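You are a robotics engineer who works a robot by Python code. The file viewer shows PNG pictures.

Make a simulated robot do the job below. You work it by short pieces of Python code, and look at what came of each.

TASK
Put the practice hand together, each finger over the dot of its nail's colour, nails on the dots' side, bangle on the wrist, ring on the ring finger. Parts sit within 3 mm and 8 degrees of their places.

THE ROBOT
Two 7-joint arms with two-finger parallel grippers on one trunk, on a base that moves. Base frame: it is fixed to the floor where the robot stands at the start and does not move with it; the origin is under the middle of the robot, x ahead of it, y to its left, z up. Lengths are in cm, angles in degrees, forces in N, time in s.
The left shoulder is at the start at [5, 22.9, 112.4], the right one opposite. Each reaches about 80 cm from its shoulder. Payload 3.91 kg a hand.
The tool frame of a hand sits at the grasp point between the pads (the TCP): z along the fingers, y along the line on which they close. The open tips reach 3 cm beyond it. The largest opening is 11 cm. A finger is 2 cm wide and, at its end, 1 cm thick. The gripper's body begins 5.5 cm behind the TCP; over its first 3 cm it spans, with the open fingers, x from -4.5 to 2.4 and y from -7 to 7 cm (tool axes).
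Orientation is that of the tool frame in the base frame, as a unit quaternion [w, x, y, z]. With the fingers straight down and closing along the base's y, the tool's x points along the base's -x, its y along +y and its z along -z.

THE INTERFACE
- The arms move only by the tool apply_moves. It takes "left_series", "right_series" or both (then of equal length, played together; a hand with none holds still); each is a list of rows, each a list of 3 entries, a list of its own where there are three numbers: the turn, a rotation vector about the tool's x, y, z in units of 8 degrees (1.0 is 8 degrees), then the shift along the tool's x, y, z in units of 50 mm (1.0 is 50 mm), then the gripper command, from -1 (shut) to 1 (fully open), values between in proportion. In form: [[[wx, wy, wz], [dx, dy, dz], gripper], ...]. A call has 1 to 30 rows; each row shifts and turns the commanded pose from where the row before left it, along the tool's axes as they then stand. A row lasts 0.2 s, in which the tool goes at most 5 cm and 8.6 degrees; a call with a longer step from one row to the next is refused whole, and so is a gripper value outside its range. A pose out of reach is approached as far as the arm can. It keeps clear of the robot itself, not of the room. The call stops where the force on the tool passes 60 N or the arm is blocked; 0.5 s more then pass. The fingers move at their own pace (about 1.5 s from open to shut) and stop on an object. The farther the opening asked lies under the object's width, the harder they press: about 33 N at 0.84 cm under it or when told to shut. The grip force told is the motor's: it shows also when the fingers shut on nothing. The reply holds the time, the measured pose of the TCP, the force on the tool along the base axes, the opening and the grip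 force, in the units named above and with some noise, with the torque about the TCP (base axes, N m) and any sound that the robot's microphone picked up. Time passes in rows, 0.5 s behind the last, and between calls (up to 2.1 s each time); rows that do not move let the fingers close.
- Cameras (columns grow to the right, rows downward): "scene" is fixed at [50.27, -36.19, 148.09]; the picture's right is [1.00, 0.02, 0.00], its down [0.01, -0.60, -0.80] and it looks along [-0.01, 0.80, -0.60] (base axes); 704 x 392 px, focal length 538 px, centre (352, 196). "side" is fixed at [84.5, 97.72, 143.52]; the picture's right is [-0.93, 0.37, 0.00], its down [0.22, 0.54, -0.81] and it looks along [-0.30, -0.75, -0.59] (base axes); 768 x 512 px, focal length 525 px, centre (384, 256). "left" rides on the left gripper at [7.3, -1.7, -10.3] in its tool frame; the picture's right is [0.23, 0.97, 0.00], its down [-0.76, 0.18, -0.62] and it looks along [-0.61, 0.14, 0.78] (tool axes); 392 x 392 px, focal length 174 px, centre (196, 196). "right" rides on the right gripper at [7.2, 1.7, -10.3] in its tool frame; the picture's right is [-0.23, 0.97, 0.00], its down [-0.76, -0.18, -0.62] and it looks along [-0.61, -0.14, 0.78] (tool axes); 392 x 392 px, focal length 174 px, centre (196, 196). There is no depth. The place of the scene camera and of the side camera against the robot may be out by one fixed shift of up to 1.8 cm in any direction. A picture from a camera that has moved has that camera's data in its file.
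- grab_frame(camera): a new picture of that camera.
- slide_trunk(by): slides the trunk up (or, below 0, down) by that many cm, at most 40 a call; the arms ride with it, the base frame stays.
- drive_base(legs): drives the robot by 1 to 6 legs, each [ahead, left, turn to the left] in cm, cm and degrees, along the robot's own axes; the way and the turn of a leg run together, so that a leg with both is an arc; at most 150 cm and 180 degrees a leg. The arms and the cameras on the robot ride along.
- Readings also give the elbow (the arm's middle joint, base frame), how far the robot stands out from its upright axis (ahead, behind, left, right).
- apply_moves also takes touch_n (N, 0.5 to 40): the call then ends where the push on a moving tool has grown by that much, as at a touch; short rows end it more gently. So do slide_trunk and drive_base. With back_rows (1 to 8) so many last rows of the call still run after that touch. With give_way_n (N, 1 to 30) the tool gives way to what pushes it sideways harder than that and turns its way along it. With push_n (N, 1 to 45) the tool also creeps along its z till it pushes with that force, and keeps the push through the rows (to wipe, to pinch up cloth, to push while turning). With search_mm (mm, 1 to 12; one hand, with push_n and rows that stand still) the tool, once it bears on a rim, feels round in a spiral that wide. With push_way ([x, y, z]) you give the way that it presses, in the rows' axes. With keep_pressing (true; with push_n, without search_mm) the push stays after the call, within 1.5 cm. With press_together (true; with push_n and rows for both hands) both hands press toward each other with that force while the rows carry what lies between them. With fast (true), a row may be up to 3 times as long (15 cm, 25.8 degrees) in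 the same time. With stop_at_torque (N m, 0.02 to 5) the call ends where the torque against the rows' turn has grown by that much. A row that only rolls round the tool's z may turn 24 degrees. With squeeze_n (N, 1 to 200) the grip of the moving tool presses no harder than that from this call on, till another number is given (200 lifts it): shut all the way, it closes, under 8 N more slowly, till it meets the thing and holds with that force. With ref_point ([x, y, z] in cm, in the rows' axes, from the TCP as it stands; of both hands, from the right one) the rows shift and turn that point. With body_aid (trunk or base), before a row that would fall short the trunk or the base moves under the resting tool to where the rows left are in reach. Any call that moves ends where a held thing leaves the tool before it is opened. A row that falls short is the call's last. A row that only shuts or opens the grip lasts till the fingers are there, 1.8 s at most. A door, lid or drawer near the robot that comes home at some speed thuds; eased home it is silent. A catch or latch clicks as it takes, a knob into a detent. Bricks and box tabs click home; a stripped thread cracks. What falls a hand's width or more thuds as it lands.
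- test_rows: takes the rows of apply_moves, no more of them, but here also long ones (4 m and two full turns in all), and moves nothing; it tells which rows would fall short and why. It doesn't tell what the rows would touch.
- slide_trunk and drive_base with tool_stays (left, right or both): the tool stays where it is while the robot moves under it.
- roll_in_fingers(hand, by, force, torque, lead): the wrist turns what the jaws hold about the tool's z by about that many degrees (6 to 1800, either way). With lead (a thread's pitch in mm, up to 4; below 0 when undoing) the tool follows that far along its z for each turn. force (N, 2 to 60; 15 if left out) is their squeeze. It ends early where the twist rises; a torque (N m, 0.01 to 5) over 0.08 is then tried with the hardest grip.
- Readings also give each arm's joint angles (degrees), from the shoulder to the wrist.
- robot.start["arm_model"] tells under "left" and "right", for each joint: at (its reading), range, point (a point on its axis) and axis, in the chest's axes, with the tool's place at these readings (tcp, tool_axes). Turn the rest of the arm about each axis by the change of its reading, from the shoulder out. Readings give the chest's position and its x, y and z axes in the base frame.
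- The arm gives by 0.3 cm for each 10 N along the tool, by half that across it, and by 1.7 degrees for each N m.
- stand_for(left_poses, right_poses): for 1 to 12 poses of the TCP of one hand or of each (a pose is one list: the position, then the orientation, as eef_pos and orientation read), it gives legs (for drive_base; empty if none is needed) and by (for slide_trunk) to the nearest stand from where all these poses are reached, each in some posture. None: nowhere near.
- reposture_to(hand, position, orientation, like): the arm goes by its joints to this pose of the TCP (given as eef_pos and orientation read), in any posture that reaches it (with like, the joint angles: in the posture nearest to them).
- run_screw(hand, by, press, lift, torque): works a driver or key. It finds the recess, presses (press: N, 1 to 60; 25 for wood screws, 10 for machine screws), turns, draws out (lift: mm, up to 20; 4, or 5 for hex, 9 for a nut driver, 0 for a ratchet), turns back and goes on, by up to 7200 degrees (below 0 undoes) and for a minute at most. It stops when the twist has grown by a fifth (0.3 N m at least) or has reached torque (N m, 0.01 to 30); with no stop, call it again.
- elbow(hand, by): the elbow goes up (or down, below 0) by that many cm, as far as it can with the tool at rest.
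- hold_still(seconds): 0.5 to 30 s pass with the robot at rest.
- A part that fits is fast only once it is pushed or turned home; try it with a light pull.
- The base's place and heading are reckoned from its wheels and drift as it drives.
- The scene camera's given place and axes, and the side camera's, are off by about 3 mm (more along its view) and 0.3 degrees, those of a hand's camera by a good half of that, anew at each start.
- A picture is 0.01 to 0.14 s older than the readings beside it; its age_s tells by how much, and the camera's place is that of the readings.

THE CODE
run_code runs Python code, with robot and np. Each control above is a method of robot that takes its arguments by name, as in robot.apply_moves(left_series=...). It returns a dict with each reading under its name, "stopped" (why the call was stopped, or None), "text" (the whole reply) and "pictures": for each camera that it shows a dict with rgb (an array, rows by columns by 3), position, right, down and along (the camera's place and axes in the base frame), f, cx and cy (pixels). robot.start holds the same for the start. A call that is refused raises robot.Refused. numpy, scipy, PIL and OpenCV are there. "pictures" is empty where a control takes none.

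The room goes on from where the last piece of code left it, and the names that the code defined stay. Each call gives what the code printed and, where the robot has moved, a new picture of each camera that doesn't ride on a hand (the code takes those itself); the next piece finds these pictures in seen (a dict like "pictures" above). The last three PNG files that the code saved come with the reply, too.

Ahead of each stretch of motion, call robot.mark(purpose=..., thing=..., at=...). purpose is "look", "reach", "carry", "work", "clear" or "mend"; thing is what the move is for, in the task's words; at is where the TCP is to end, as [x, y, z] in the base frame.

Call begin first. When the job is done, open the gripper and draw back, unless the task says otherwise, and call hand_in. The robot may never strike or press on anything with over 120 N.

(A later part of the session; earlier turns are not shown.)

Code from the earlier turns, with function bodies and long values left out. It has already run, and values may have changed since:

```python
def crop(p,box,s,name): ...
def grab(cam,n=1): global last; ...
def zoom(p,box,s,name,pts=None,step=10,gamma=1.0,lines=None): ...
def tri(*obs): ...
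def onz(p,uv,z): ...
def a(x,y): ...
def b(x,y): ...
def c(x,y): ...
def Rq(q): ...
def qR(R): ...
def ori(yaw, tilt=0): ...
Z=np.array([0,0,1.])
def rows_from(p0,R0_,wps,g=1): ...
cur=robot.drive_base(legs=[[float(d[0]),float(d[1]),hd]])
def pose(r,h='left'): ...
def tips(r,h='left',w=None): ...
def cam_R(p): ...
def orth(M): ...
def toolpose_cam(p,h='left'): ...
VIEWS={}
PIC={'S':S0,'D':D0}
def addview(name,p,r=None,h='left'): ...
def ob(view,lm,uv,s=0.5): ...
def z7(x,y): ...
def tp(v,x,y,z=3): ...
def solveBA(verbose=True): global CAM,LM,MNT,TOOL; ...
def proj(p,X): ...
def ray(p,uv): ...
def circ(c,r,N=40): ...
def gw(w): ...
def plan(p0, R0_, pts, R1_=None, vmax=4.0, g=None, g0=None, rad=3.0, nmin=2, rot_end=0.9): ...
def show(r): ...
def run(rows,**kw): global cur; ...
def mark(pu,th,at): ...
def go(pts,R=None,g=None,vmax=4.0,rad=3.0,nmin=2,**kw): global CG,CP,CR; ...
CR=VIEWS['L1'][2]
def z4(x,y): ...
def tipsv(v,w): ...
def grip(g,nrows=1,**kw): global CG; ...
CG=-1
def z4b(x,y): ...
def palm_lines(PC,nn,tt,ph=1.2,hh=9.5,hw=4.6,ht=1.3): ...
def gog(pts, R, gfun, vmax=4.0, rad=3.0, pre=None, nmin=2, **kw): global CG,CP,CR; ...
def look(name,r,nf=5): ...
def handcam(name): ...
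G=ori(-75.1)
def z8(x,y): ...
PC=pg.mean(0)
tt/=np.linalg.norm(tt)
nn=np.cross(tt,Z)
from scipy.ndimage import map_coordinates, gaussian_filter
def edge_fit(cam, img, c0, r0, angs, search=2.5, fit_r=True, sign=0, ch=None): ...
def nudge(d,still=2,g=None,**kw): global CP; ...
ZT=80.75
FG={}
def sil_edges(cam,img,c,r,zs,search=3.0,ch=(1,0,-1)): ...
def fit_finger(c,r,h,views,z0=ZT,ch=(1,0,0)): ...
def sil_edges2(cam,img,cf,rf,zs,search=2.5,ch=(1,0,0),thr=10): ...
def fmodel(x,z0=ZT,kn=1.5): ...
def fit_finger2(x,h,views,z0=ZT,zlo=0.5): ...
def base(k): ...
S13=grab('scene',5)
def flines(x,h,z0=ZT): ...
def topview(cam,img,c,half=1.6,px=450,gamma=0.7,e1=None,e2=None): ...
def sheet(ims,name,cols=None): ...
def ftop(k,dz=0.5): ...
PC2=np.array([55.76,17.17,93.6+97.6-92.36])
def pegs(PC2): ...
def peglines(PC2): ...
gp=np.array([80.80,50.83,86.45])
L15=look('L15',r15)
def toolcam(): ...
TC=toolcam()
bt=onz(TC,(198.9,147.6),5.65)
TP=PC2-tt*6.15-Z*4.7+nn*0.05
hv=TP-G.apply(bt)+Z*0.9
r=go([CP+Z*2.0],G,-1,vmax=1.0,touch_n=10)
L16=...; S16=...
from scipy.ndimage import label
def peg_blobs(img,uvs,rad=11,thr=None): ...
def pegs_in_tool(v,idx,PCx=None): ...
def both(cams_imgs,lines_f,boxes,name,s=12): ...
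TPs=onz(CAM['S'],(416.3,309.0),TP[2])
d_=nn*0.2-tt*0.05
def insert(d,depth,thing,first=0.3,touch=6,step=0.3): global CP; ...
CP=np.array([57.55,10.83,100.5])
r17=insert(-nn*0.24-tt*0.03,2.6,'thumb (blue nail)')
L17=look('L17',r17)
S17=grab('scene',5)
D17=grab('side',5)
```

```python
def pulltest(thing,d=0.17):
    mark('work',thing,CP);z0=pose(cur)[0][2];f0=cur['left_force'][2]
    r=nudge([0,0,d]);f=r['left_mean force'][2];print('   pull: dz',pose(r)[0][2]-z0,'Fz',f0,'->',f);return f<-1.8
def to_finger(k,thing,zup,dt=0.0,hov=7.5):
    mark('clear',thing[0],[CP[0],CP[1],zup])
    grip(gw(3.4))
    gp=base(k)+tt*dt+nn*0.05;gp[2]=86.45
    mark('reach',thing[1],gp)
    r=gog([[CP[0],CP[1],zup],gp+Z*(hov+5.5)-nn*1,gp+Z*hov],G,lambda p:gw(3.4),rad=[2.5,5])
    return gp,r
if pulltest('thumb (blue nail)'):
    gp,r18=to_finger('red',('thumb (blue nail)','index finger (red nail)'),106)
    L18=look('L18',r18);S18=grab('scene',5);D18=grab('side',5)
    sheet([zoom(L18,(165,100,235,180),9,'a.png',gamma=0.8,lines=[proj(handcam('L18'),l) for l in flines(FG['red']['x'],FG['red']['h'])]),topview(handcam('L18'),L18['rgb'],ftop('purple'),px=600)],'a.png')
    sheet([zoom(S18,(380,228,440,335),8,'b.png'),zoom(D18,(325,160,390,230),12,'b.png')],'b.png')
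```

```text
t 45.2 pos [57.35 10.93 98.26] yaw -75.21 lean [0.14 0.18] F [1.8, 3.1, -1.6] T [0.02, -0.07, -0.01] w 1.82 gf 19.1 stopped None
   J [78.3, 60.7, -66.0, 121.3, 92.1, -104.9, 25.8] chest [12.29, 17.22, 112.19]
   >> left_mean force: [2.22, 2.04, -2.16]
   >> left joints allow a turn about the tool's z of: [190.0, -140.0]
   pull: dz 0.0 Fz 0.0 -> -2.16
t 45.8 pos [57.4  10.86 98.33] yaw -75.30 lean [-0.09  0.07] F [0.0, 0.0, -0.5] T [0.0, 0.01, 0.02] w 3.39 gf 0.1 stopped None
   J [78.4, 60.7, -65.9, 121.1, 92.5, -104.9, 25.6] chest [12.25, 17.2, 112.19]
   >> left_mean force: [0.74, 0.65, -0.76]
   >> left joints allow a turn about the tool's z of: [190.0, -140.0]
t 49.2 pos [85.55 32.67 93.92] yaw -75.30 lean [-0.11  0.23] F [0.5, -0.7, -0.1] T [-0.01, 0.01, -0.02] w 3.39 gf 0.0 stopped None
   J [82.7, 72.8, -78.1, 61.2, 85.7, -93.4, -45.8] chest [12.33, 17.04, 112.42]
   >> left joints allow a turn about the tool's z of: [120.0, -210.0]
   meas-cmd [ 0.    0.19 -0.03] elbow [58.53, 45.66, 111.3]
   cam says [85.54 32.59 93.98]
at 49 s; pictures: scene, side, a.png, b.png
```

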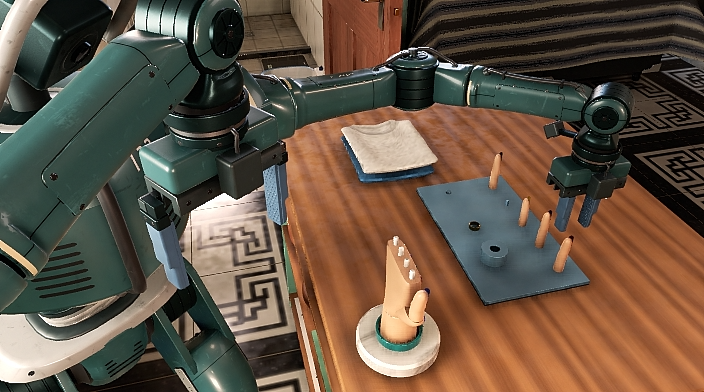

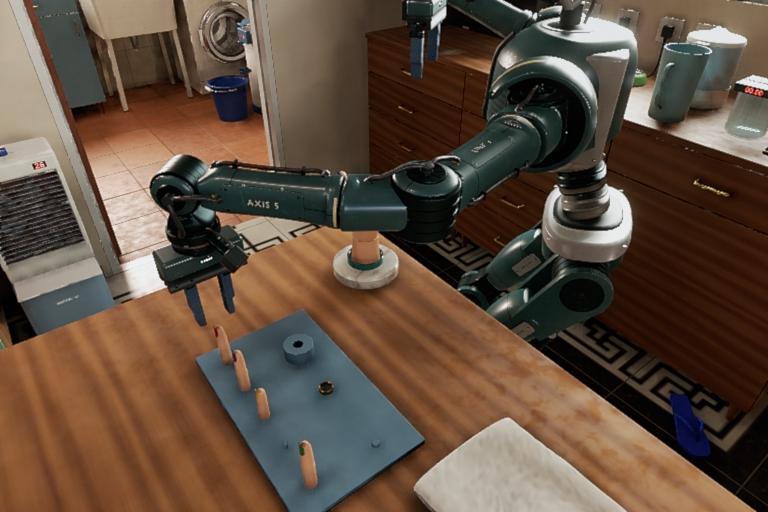

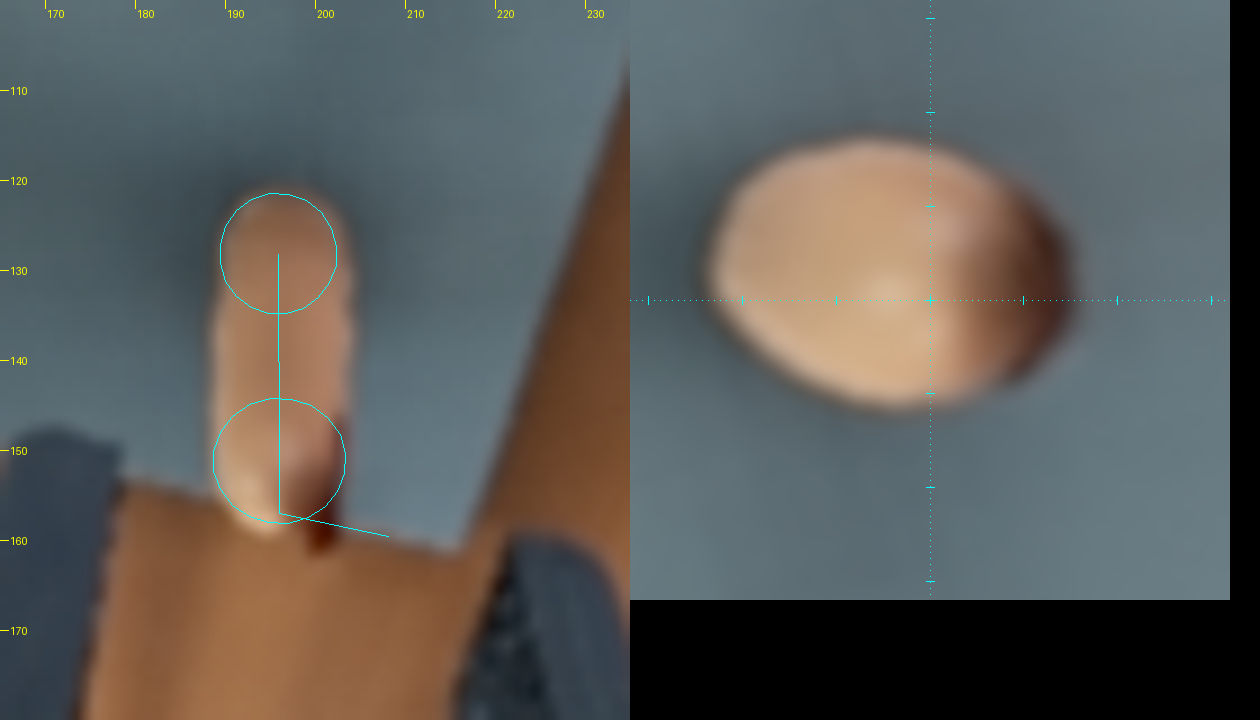

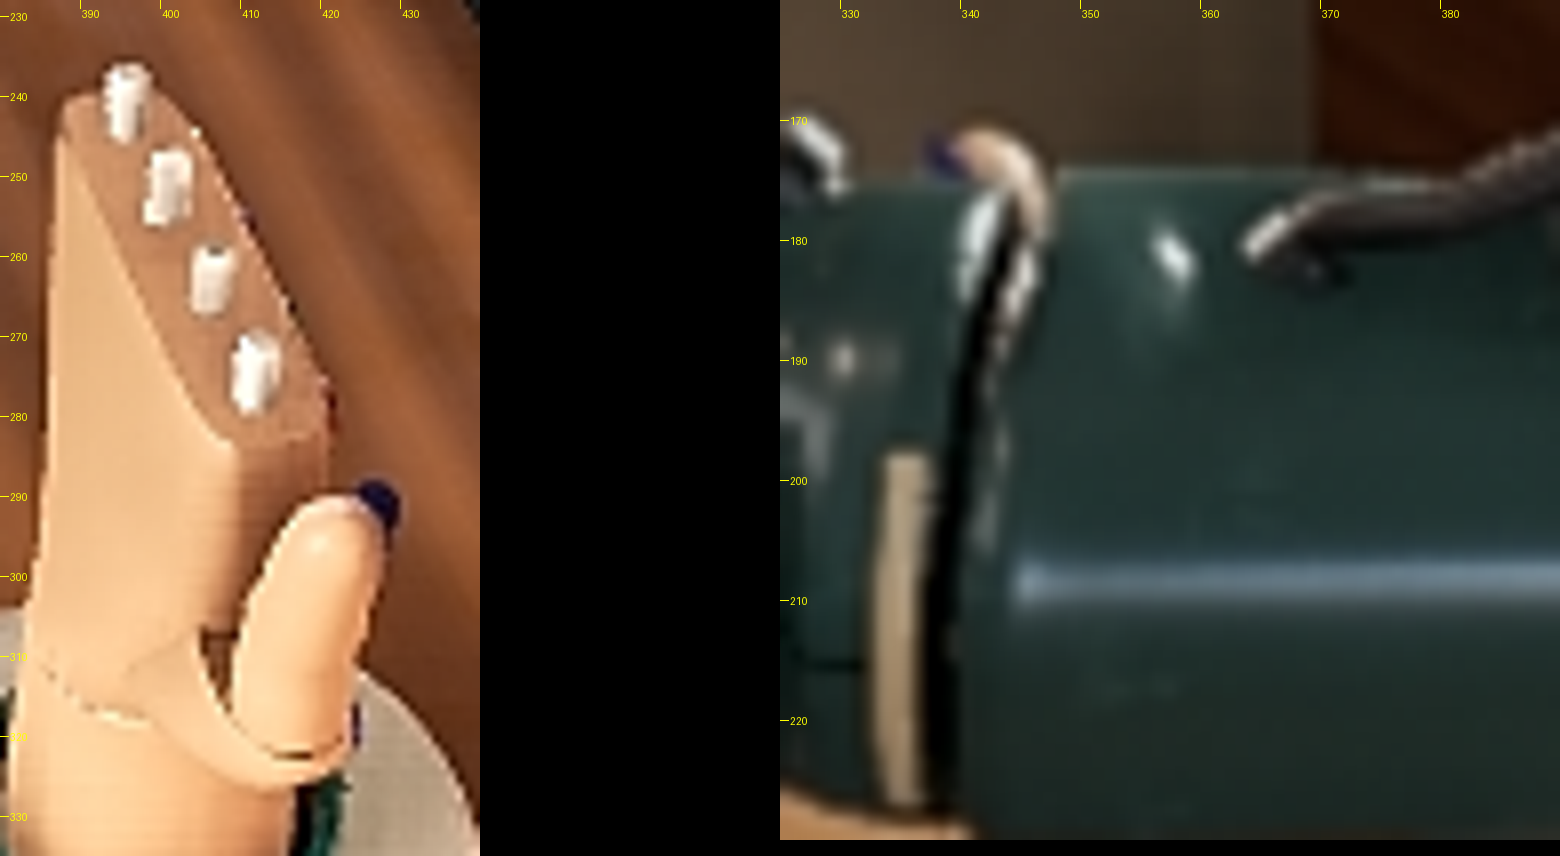

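```python
def base_in_tool(img,k,z=5.5,c0=(0,0.05)):
    r=fmodel(FG[k]['x'])[1](ZT)
    return edge_fit(TC,img,[c0[0],c0[1],z],r,np.arange(-95,71,5),search=3,sign=-1,ch=[1,0,-0.5])
print('thumb',base_in_tool(L15['rgb'],'blue',c0=(0.45,0.05)));print('red',base_in_tool(L18['rgb'],'red',13.0))
def pick(k,thing,Lh,hov=7.5,dt=0.0):
    global CP
    e=base_in_tool(Lh['rgb'],k,5.5+hov,c0=(-dt,0.05))[0]
    d=G.apply([e[0]+dt,e[1]-0.06,0]);print('corr',d);assert np.linalg.norm(d)<0.45
    gp=CP+d;gp[2]=86.45
    mark('reach',thing,gp)
    r=go([gp],G,gw(3.4),vmax=2.5);La=grab('left',5)
    r=grip(-1,squeeze_n=20);Lb=grab('left',5)
    ea=base_in_tool(La['rgb'],k,c0=(-dt,0.05));eb=base_in_tool(Lb['rgb'],k,c0=(-dt,0.05));print('before',ea,'held',eb)
    FG[k]['held']=eb;FG[k]['Lb']=Lb;FG[k]['La']=La
    sheet([zoom(p,(160,125,240,225),8,'a.png',gamma=0.8,lines=[proj(TC,circ(e[0],e[1]))]) for p,e in((La,ea),(Lb,eb))],'a.png')
pick('red','index finger (red nail)',L18)
```

```text
thumb (array([0.42, 0.04, 5.5 ]), np.float64(1.057), np.float64(0.009))
red (array([-0.12, -0.01, 13.  ]), np.float64(0.902), np.float64(0.01))
corr [-0.04 -0.14  0.  ]
t 50.7 pos [85.58 32.45 86.42] yaw -75.30 lean [-0.09  0.07] F [0.2, 0.2, 0.3] T [0.02, 0.02, -0.01] w 3.39 gf 0.0 stopped None
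   J [73.1, 71.4, -79.1, 59.6, 88.0, -83.0, -46.0] chest [12.33, 17.04, 112.42]
   >> left joints allow a turn about the tool's z of: [120.0, -210.0]
   meas-cmd [ 0.07  0.1  -0.03]
t 52.0 pos [85.58 32.44 86.42] yaw -75.30 lean [-0.09  0.07] F [-0.1, 0.1, 0.2] T [0.03, -0.03, 0.02] w 1.56 gf 16.9 stopped None
   J [73.1, 71.4, -79.1, 59.7, 88.0, -83.0, -46.0] chest [12.33, 17.05, 112.42]
   >> left_mean force: [0.0, -0.13, -0.01]
   >> left joints allow a turn about the tool's z of: [120.0, -210.0]
before (array([0.17, 0.09, 5.5 ]), np.float64(0.908), np.float64(0.007)) held (array([0.17, 0.05, 5.5 ]), np.float64(0.912), np.float64(0.001))
at 52 s; pictures: scene, side, a.png
```

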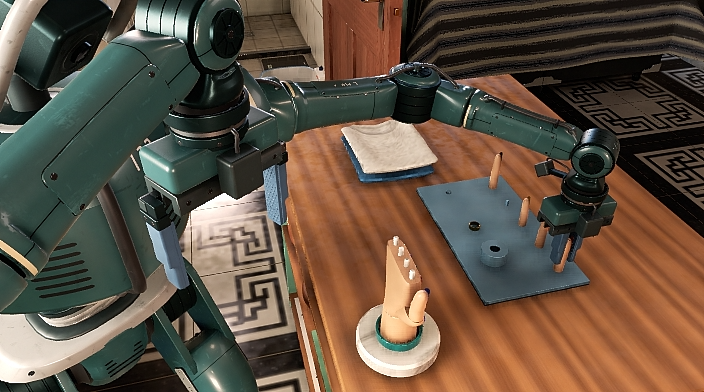

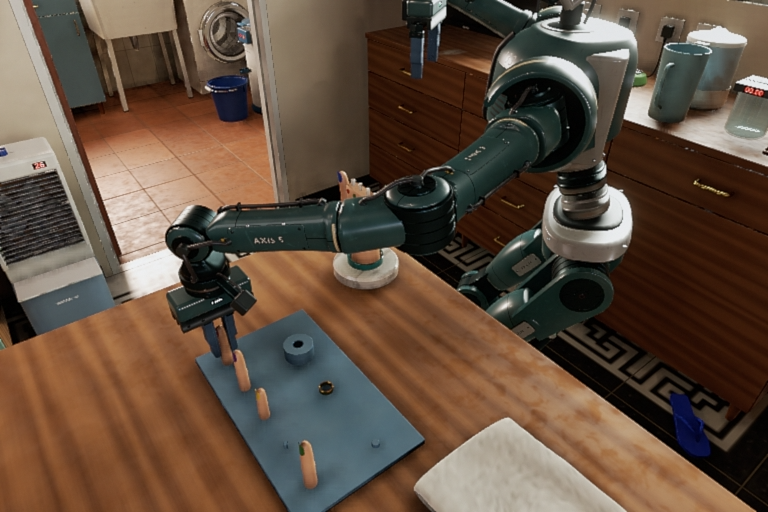

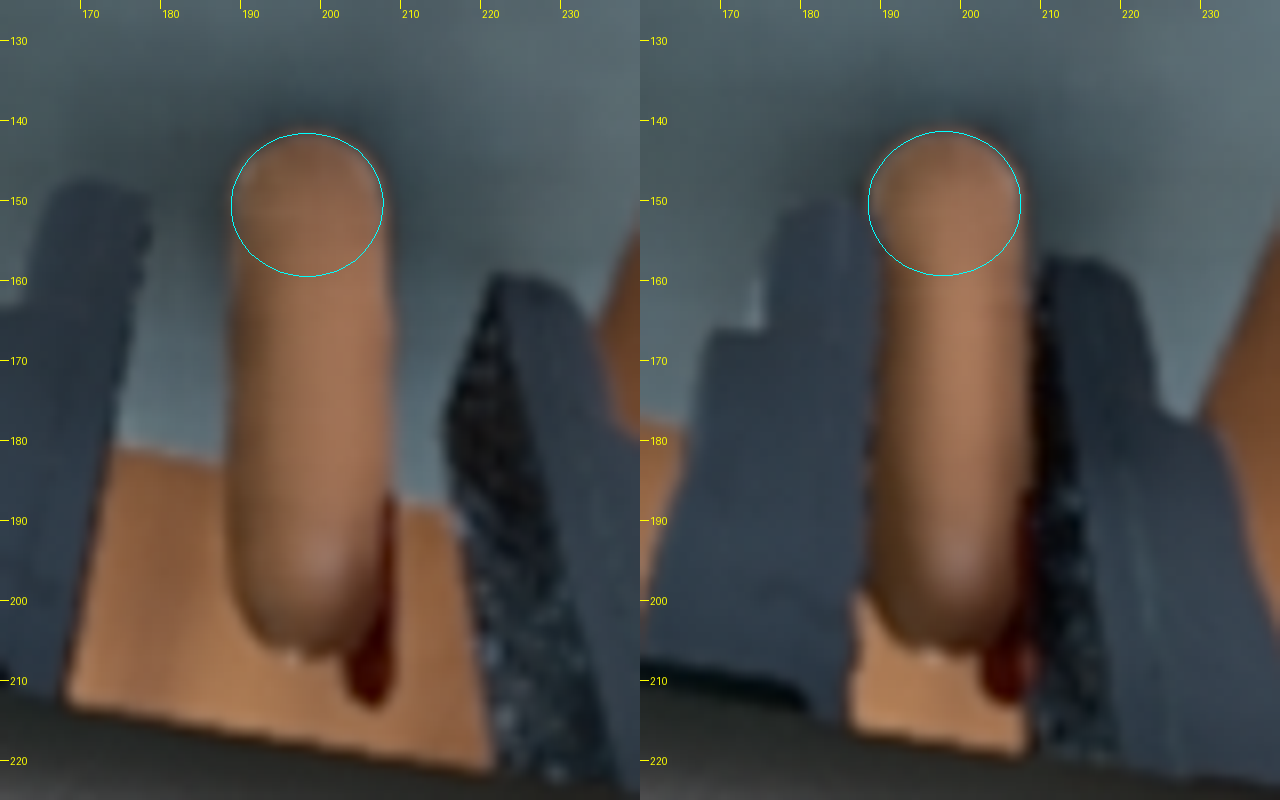

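```python
IDX={'red':0,'green':1,'purple':2,'yellow':3}
def carry(k,thing,name):
    global CP
    bt=FG[k]['held'][0];Pg=pegs(PC2)[IDX[k]]
    hv=Pg-G.apply(bt)+Z*0.9
    pts=[CP+Z*11,hv+nn*7+tt*2+Z*1.6,hv]
    tr=robot.test_rows(left_series=plan(CP,CR,pts,G,3.8,-1,rad=[6,6]))['text'];print(tr);assert 'every row' in tr
    mark('carry',thing,hv-Z*2.2)
    r=go(pts,G,-1,rad=[6,6],vmax=3.8);print(r['left_elbow'])
    L=look(name,r);S=grab('scene',5);D=grab('side',5)
    X=pegs_in_tool(name,list(range(IDX[k],4)))
    print('held',bt)
    zoom(L,(160,70,250,220),7,'a.png',gamma=0.8,lines=[proj(TC,circ(bt,FG[k]['held'][1]))]+[proj(handcam(name),l) for l in peglines(PC2)[:8]])
    u=proj(CAM['S'],Pg).astype(int);v=proj(CAM['D'],Pg).astype(int)
    sheet([zoom(S,(u[0]-25,u[1]-35,u[0]+25,u[1]+20),13,'b.png',lines=[proj(CAM['S'],[Pg,Pg+Z*4])]),zoom(D,(v[0]-25,v[1]-35,v[0]+25,v[1]+20),13,'b.png',lines=[proj(CAM['D'],[Pg,Pg+Z*4])])],'b.png')
    return X
X=carry('red','index finger (red nail)','L20')
```

```text
every row is in reach
t 55.4 pos [ 56.64  13.74 105.3 ] yaw -75.30 lean [-0.09  0.07] F [0.3, -0.6, -0.2] T [-0.02, -0.01, -0.02] w 1.55 gf 19.4 stopped None
   J [95.3, 64.9, -71.1, 121.7, 105.1, -108.7, 25.9] chest [12.2, 17.14, 112.19]
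   >> left joints allow a turn about the tool's z of: [200.0, -150.0]
   meas-cmd [0.01 0.09 0.06]
[60.27, 41.49, 114.3]
   cam says [ 56.59  13.44 105.46]
L20 blobs [[205.1, 150.2, 168.7], [203.9, 121.3, 69.8], [211.2, 94.1, 79.4], [220.2, 60.9, 90.1]]
  minus model (n,t) [[0.83, -0.5], [-0.03, -0.04], [0.02, -0.02], [0.07, 0.02]] tool [[-0.28, 0.93, 7.09], [2.48, 0.08, 7.09], [4.8, 0.12, 7.09], [7.15, 0.17, 7.1]]
held [0.17 0.05 5.5 ]
at 55 s; pictures: scene, side, a.png, b.png
```

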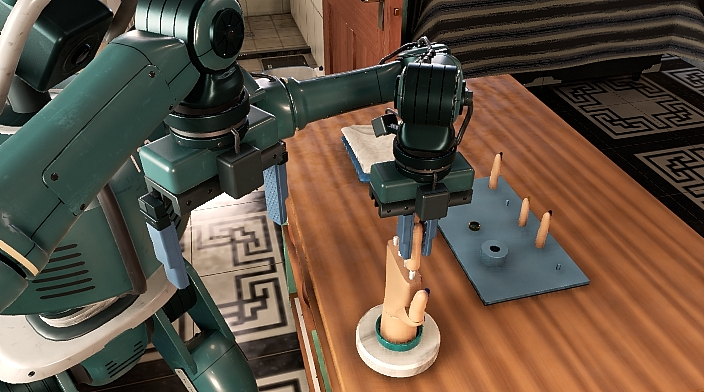

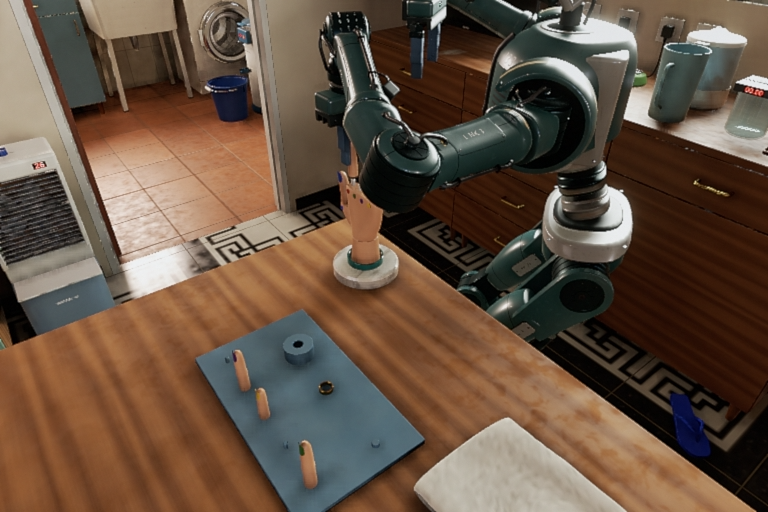

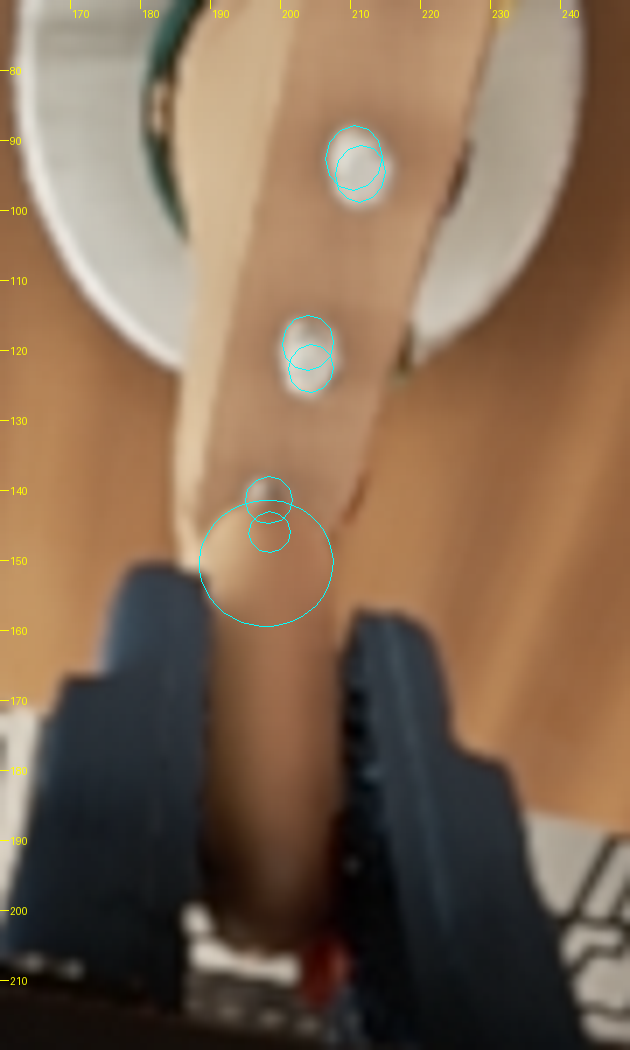

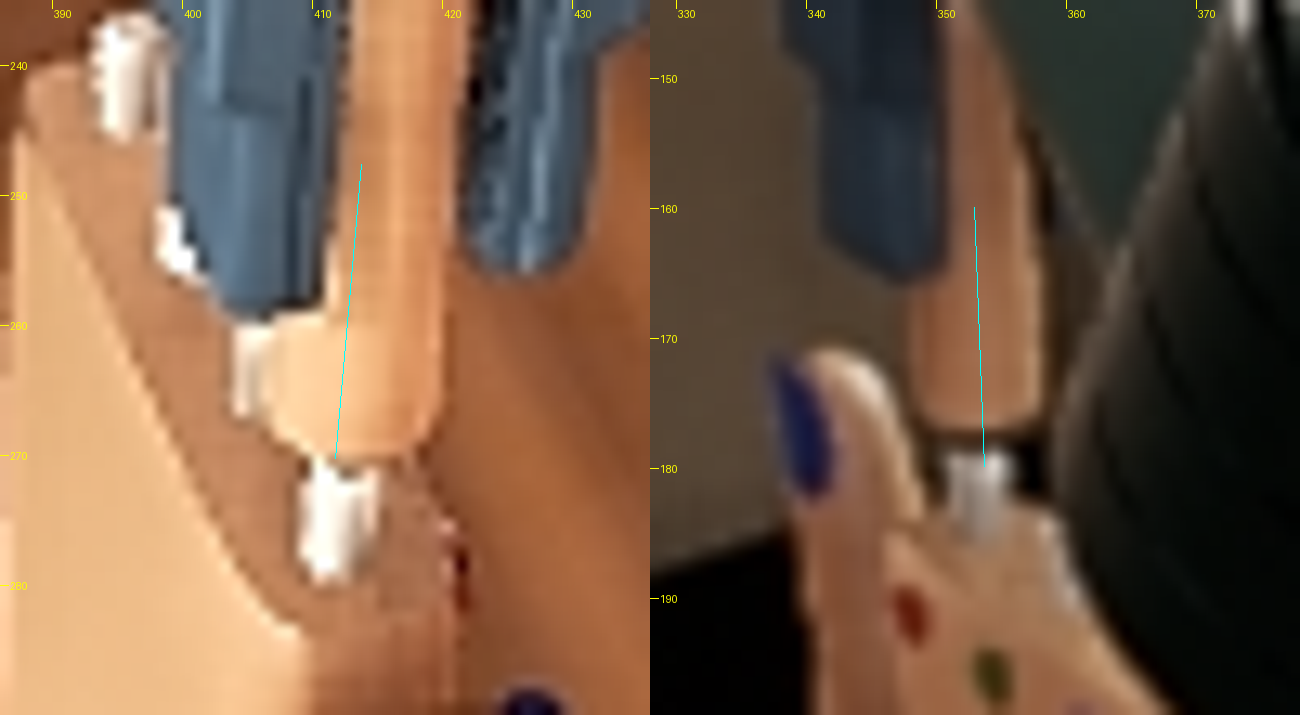

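```python
def seatpics(k,name):
    Pg=pegs(PC2)[IDX[k]];L=look(name,cur);S=grab('scene',4);D=grab('side',4)
    u=proj(CAM['S'],Pg).astype(int);v=proj(CAM['D'],Pg).astype(int)
    sheet([zoom(L,(165,110,235,220),6,'c.png',gamma=0.8),zoom(S,(u[0]-20,u[1]-30,u[0]+20,u[1]+25),11,'c.png'),zoom(D,(v[0]-20,v[1]-30,v[0]+20,v[1]+25),11,'c.png')],'c.png')
CP[2]=105.35
r21=insert(-nn*0.03,2.85,'index finger (red nail)')
seatpics('red','L21')
```

```text
t 57.9 pos [ 56.66  13.88 103.31] yaw -75.30 lean [0.07 0.09] F [0.0, -0.8, 1.4] T [0.0, 0.01, 0.03] w 1.55 gf 19.6 stopped stopped in row 10 (left hand): the force on the tool changed by as much as was asked; the commanded pose now lies on the row's line, as far along as the tool got
   J [92.5, 66.0, -72.1, 123.4, 102.4, -106.2, 25.4] chest [12.2, 17.13, 112.18]
   >> left joints allow a turn about the tool's z of: [200.0, -140.0]
   >> heard: snap
   >> stopped in row 10 (left hand): the force on the tool changed by as much as was asked; the commanded pose now lies on the row's line, as far along as the tool got
   cam says [ 56.61  13.61 103.24]
at 58 s; pictures: scene, side, c.png
```

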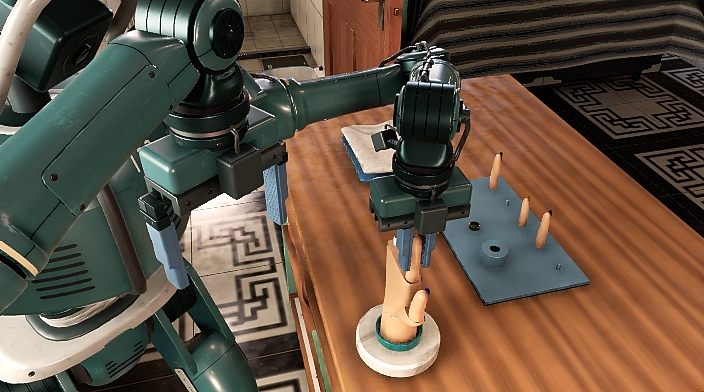

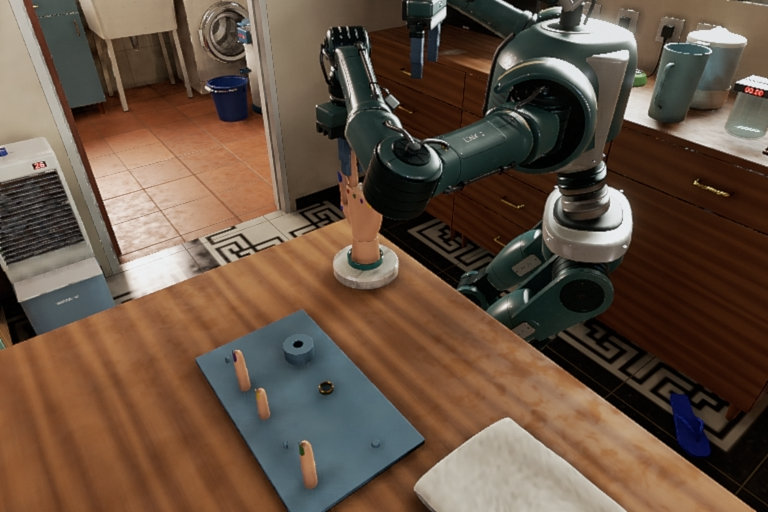

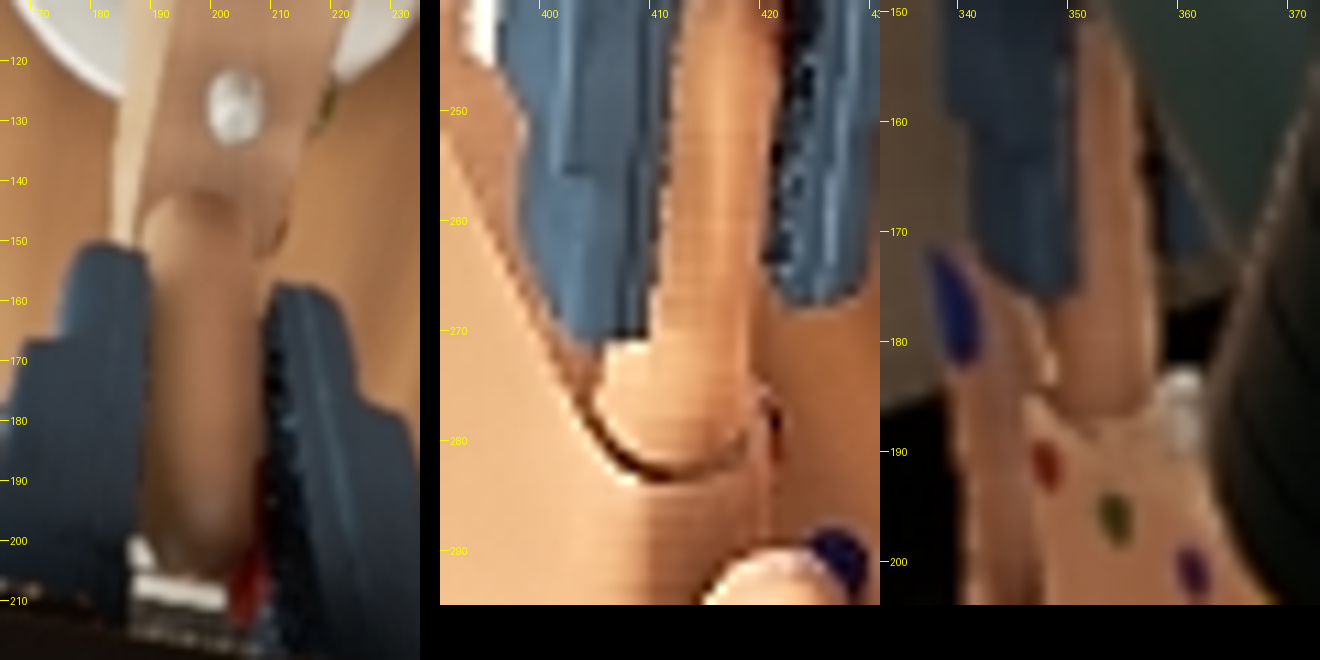

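```python
def leave_to(gp,thing,hov,w=3.4):
    w1=CP+tt*6+Z*3
    mark('clear',thing[0],w1)
    grip(gw(w))
    mark('reach',thing[1],gp)
    return gog([w1,gp+Z*(hov+5)-nn*1-tt*1,gp+Z*hov],G,lambda p:gw(w),rad=[3,5])
def fgrasp(k,dt=0): gp=base(k)+tt*dt;gp[2]=86.45;return gp
def hoverpic(k,name):
    L=look(name,cur);S=grab('scene',4);D=grab('side',4)
    sheet([zoom(L,(165,100,235,180),8,'b.png',gamma=0.8,lines=[proj(handcam(name),l) for l in flines(FG[k]['x'],FG[k]['h'])]),zoom(S,(375,190,440,330),5,'b.png'),zoom(D,(325,130,390,230),7,'b.png')],'b.png');return L
if pulltest('index finger (red nail)',0.24):
    r22=leave_to(fgrasp('green'),('index finger (red nail)','middle finger (green nail)'),8.0)
    L22=hoverpic('green','L22')
```

```text
t 58.7 pos [ 56.7   13.74 103.53] yaw -75.30 lean [0.07 0.09] F [0.3, 0.5, -0.2] T [-0.01, -0.02, -0.01] w 1.55 gf 19.7 stopped None
   J [92.8, 65.8, -71.8, 123.3, 102.8, -106.6, 25.6] chest [12.22, 17.13, 112.2]
   >> left_mean force: [1.1, -0.29, -1.02]
   >> left joints allow a turn about the tool's z of: [200.0, -140.0]
   >> heard: pop
   pull: dz 0.21999999999999886 Fz 1.4 -> -1.02
at 59 s; pictures: scene, side
```

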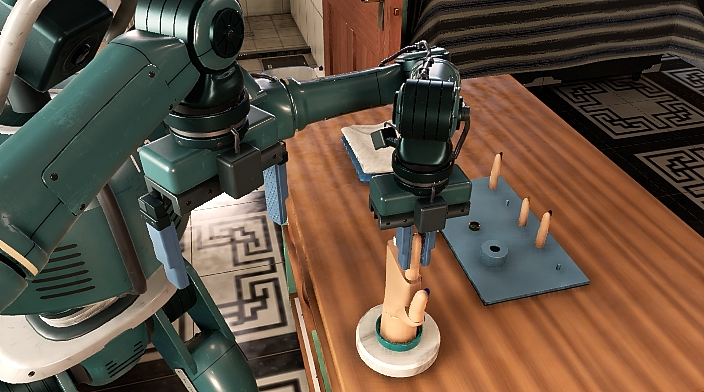

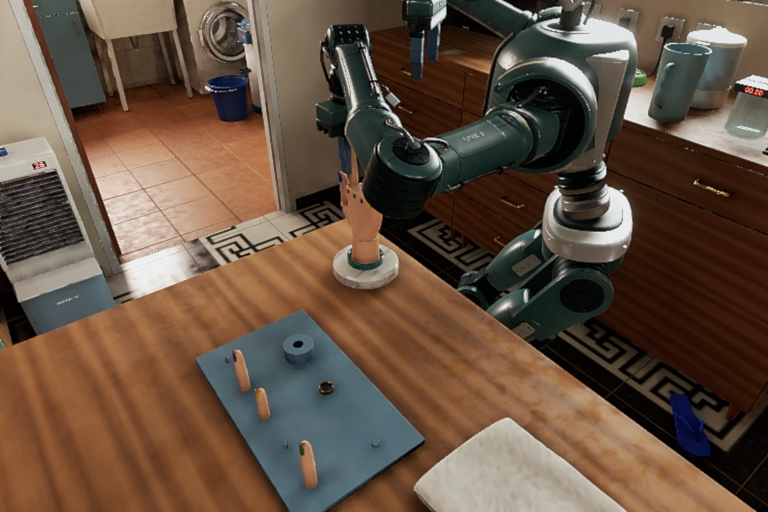

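```python
CP[2]=103.52
mark('mend','index finger (red nail)',[CP[0],CP[1],103.25])
r=go([CP+Z*1.4],G,-1,vmax=0.8)
rows=[[[0,0,0],[0,0,0.3/5],-1]]*8
r23=run(rows,touch_n=9)
CP[2]=(pose(r23)[0][2]+toolpose_cam(grab('left'))[0][2])/2
seatpics('red','L23')
```

```text
t 59.6 pos [ 56.53  13.73 104.9 ] yaw -75.30 lean [-0.09  0.07] F [0.2, -0.2, 0.3] T [0.01, -0.01, 0.0] w 1.55 gf 19.3 stopped None
   J [94.2, 65.2, -70.8, 122.2, 104.4, -108.4, 25.8] chest [12.21, 17.14, 112.19]
   >> left joints allow a turn about the tool's z of: [200.0, -150.0]
   meas-cmd [-0.07  0.08 -0.02]
t 61.7 pos [ 56.57  13.74 103.29] yaw -75.30 lean [0.07 0.09] F [-0.1, -0.2, 0.7] T [-0.01, -0.02, -0.01] w 1.55 gf 20.0 stopped stopped in row 8 (left hand): the force on the tool changed by as much as was asked; the commanded pose now lies on the row's line, as far along as the tool got
   J [92.0, 65.9, -71.5, 123.4, 102.3, -106.5, 25.5] chest [12.19, 17.14, 112.18]
   >> left joints allow a turn about the tool's z of: [190.0, -140.0]
   >> heard: snap
   >> stopped in row 8 (left hand): the force on the tool changed by as much as was asked; the commanded pose now lies on the row's line, as far along as the tool got
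   cam says [ 56.6   13.6  103.24]
at 62 s; pictures: scene, side, c.png
```

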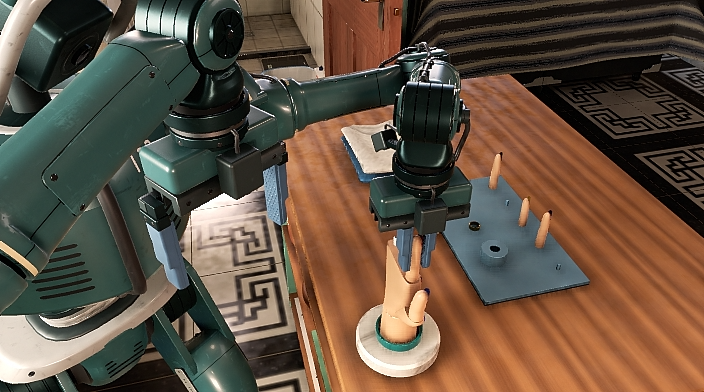

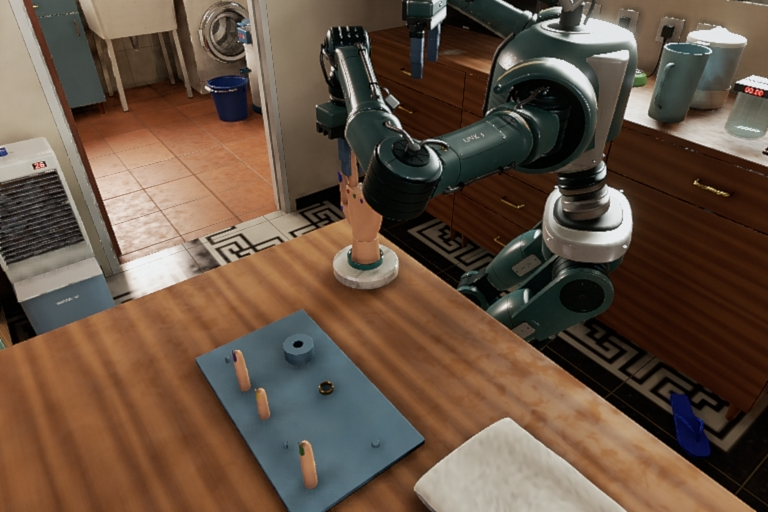

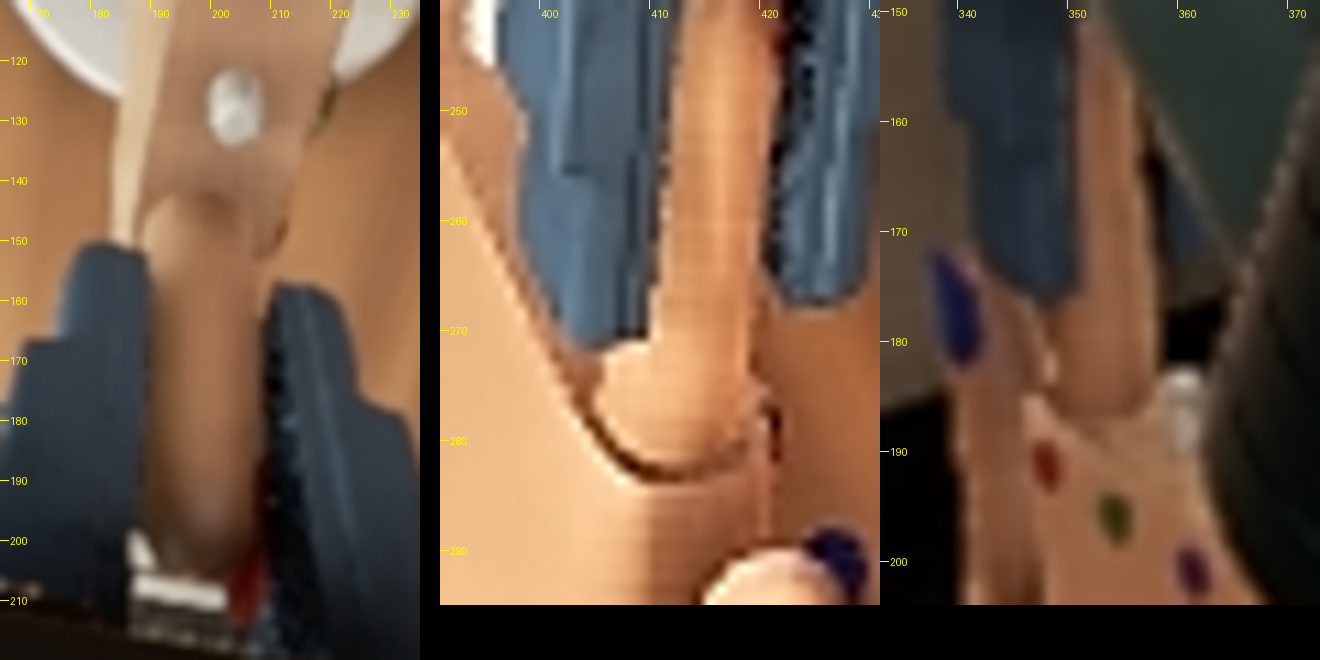

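```python
def pulltest(thing,d=0.12):
    mark('work',thing,CP);z0=pose(cur)[0][2];f0=cur['left_force'][2]
    r=nudge([0,0,d],still=3);f=r['left_mean force'][2];dz=pose(r)[0][2]-z0;print('   pull: dz',dz,'Fz',f0,'->',f)
    return f<-1.0 and 'pop' not in r['text'] and dz<0.08
if pulltest('index finger (red nail)',0.125):
    r24=leave_to(fgrasp('green'),('index finger (red nail)','middle finger (green nail)'),8.0)
    L24=hoverpic('green','L24')
```

```text
t 62.6 pos [ 56.55  13.74 103.3 ] yaw -75.21 lean [0.07 0.09] F [2.4, 0.1, -2.9] T [-0.01, -0.13, 0.0] w 1.55 gf 19.6 stopped None
   J [92.0, 65.9, -71.5, 123.6, 102.2, -106.5, 25.6] chest [12.24, 17.13, 112.19]
   >> left_mean force: [2.4, -0.08, -2.33]
   >> left joints allow a turn about the tool's z of: [200.0, -140.0]
   pull: dz 0.009999999999990905 Fz 0.7 -> -2.33
t 63.2 pos [ 56.51  13.74 103.25] yaw -75.21 lean [ 0.09 -0.07] F [0.1, 0.3, -0.5] T [0.03, 0.01, -0.04] w 3.35 gf 0.1 stopped None
   J [92.1, 65.8, -71.4, 123.7, 102.4, -106.6, 25.8] chest [12.21, 17.14, 112.2]
   >> left_mean force: [0.73, 0.02, -0.93]
   >> left joints allow a turn about the tool's z of: [200.0, -140.0]
t 66.9 pos [78.91 57.8  94.53] yaw -75.30 lean [0. 0.] F [-0.4, 0.5, -0.1] T [-0.02, -0.01, 0.02] w 3.35 gf 0.1 stopped None
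   J [82.7, 100.0, -82.4, 59.6, 90.8, -91.0, -74.3] chest [12.2, 17.14, 112.15]
   >> left joints allow a turn about the tool's z of: [90.0, -240.0]
   meas-cmd [-0.04  0.02  0.08] elbow [49.1, 56.31, 112.65]
   cam says [79.02 57.81 94.35]
at 67 s; pictures: scene, side, b.png
```

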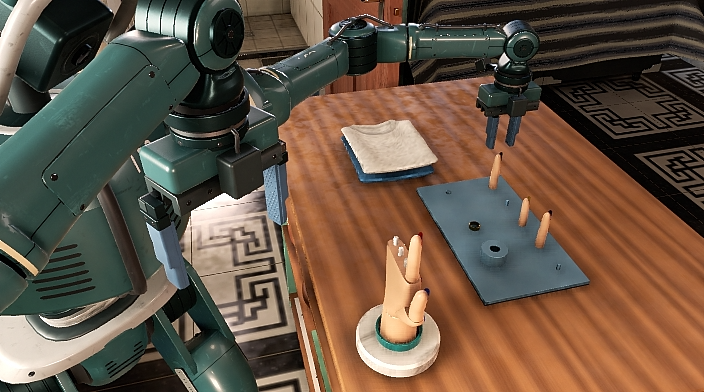

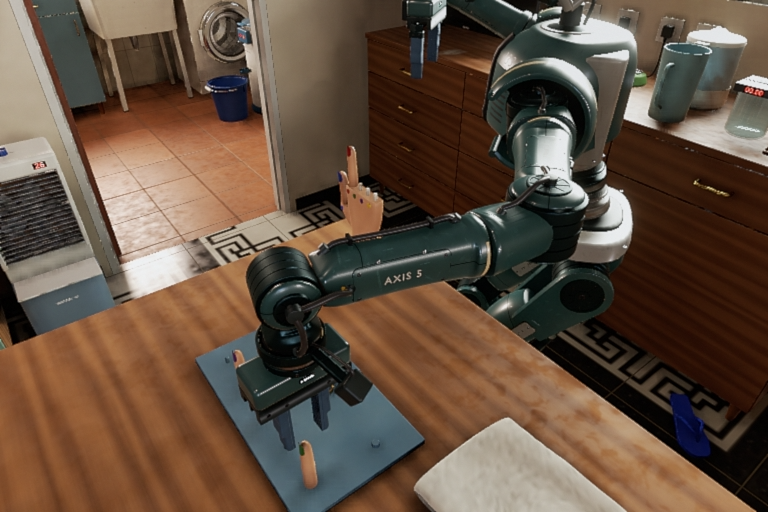

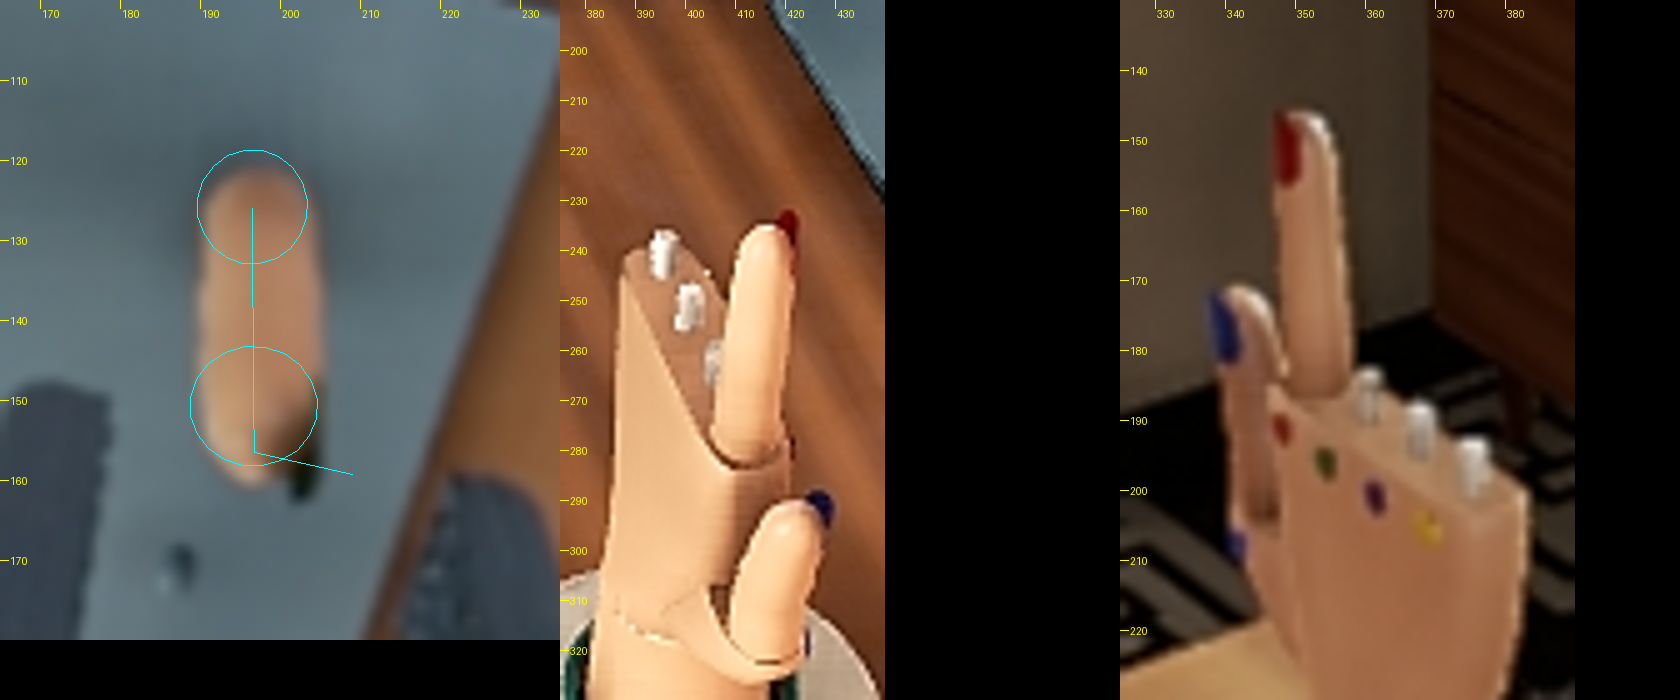

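```python
pick('green','middle finger (green nail)',L24,hov=8.0,dt=0.07)
```

```text
corr [ 0.12 -0.15  0.  ]
t 68.3 pos [79.15 57.73 86.56] yaw -75.21 lean [0.07 0.09] F [0.9, -0.1, 0.5] T [0.02, 0.05, 0.01] w 3.35 gf 0.1 stopped None
   J [77.2, 97.9, -95.5, 58.3, 101.2, -75.5, -75.0] chest [12.21, 17.13, 112.15]
   >> left joints allow a turn about the tool's z of: [90.0, -240.0]
   meas-cmd [0.08 0.1  0.11]
t 69.6 pos [79.18 57.76 86.57] yaw -75.14 lean [-0.09  0.07] F [0.8, -0.2, 0.2] T [-0.01, 0.0, -0.03] w 1.57 gf 17.9 stopped None
   J [77.2, 97.8, -95.4, 58.0, 101.2, -75.7, -75.1] chest [12.2, 17.14, 112.15]
   >> left_mean force: [0.4, 0.1, 0.28]
   >> left joints allow a turn about the tool's z of: [90.0, -240.0]
before (array([0.02, 0.17, 5.5 ]), np.float64(0.901), np.float64(0.008)) held (array([-0.02,  0.09,  5.5 ]), np.float64(0.918), np.float64(0.009))
at 70 s; pictures: scene, side, a.png
```

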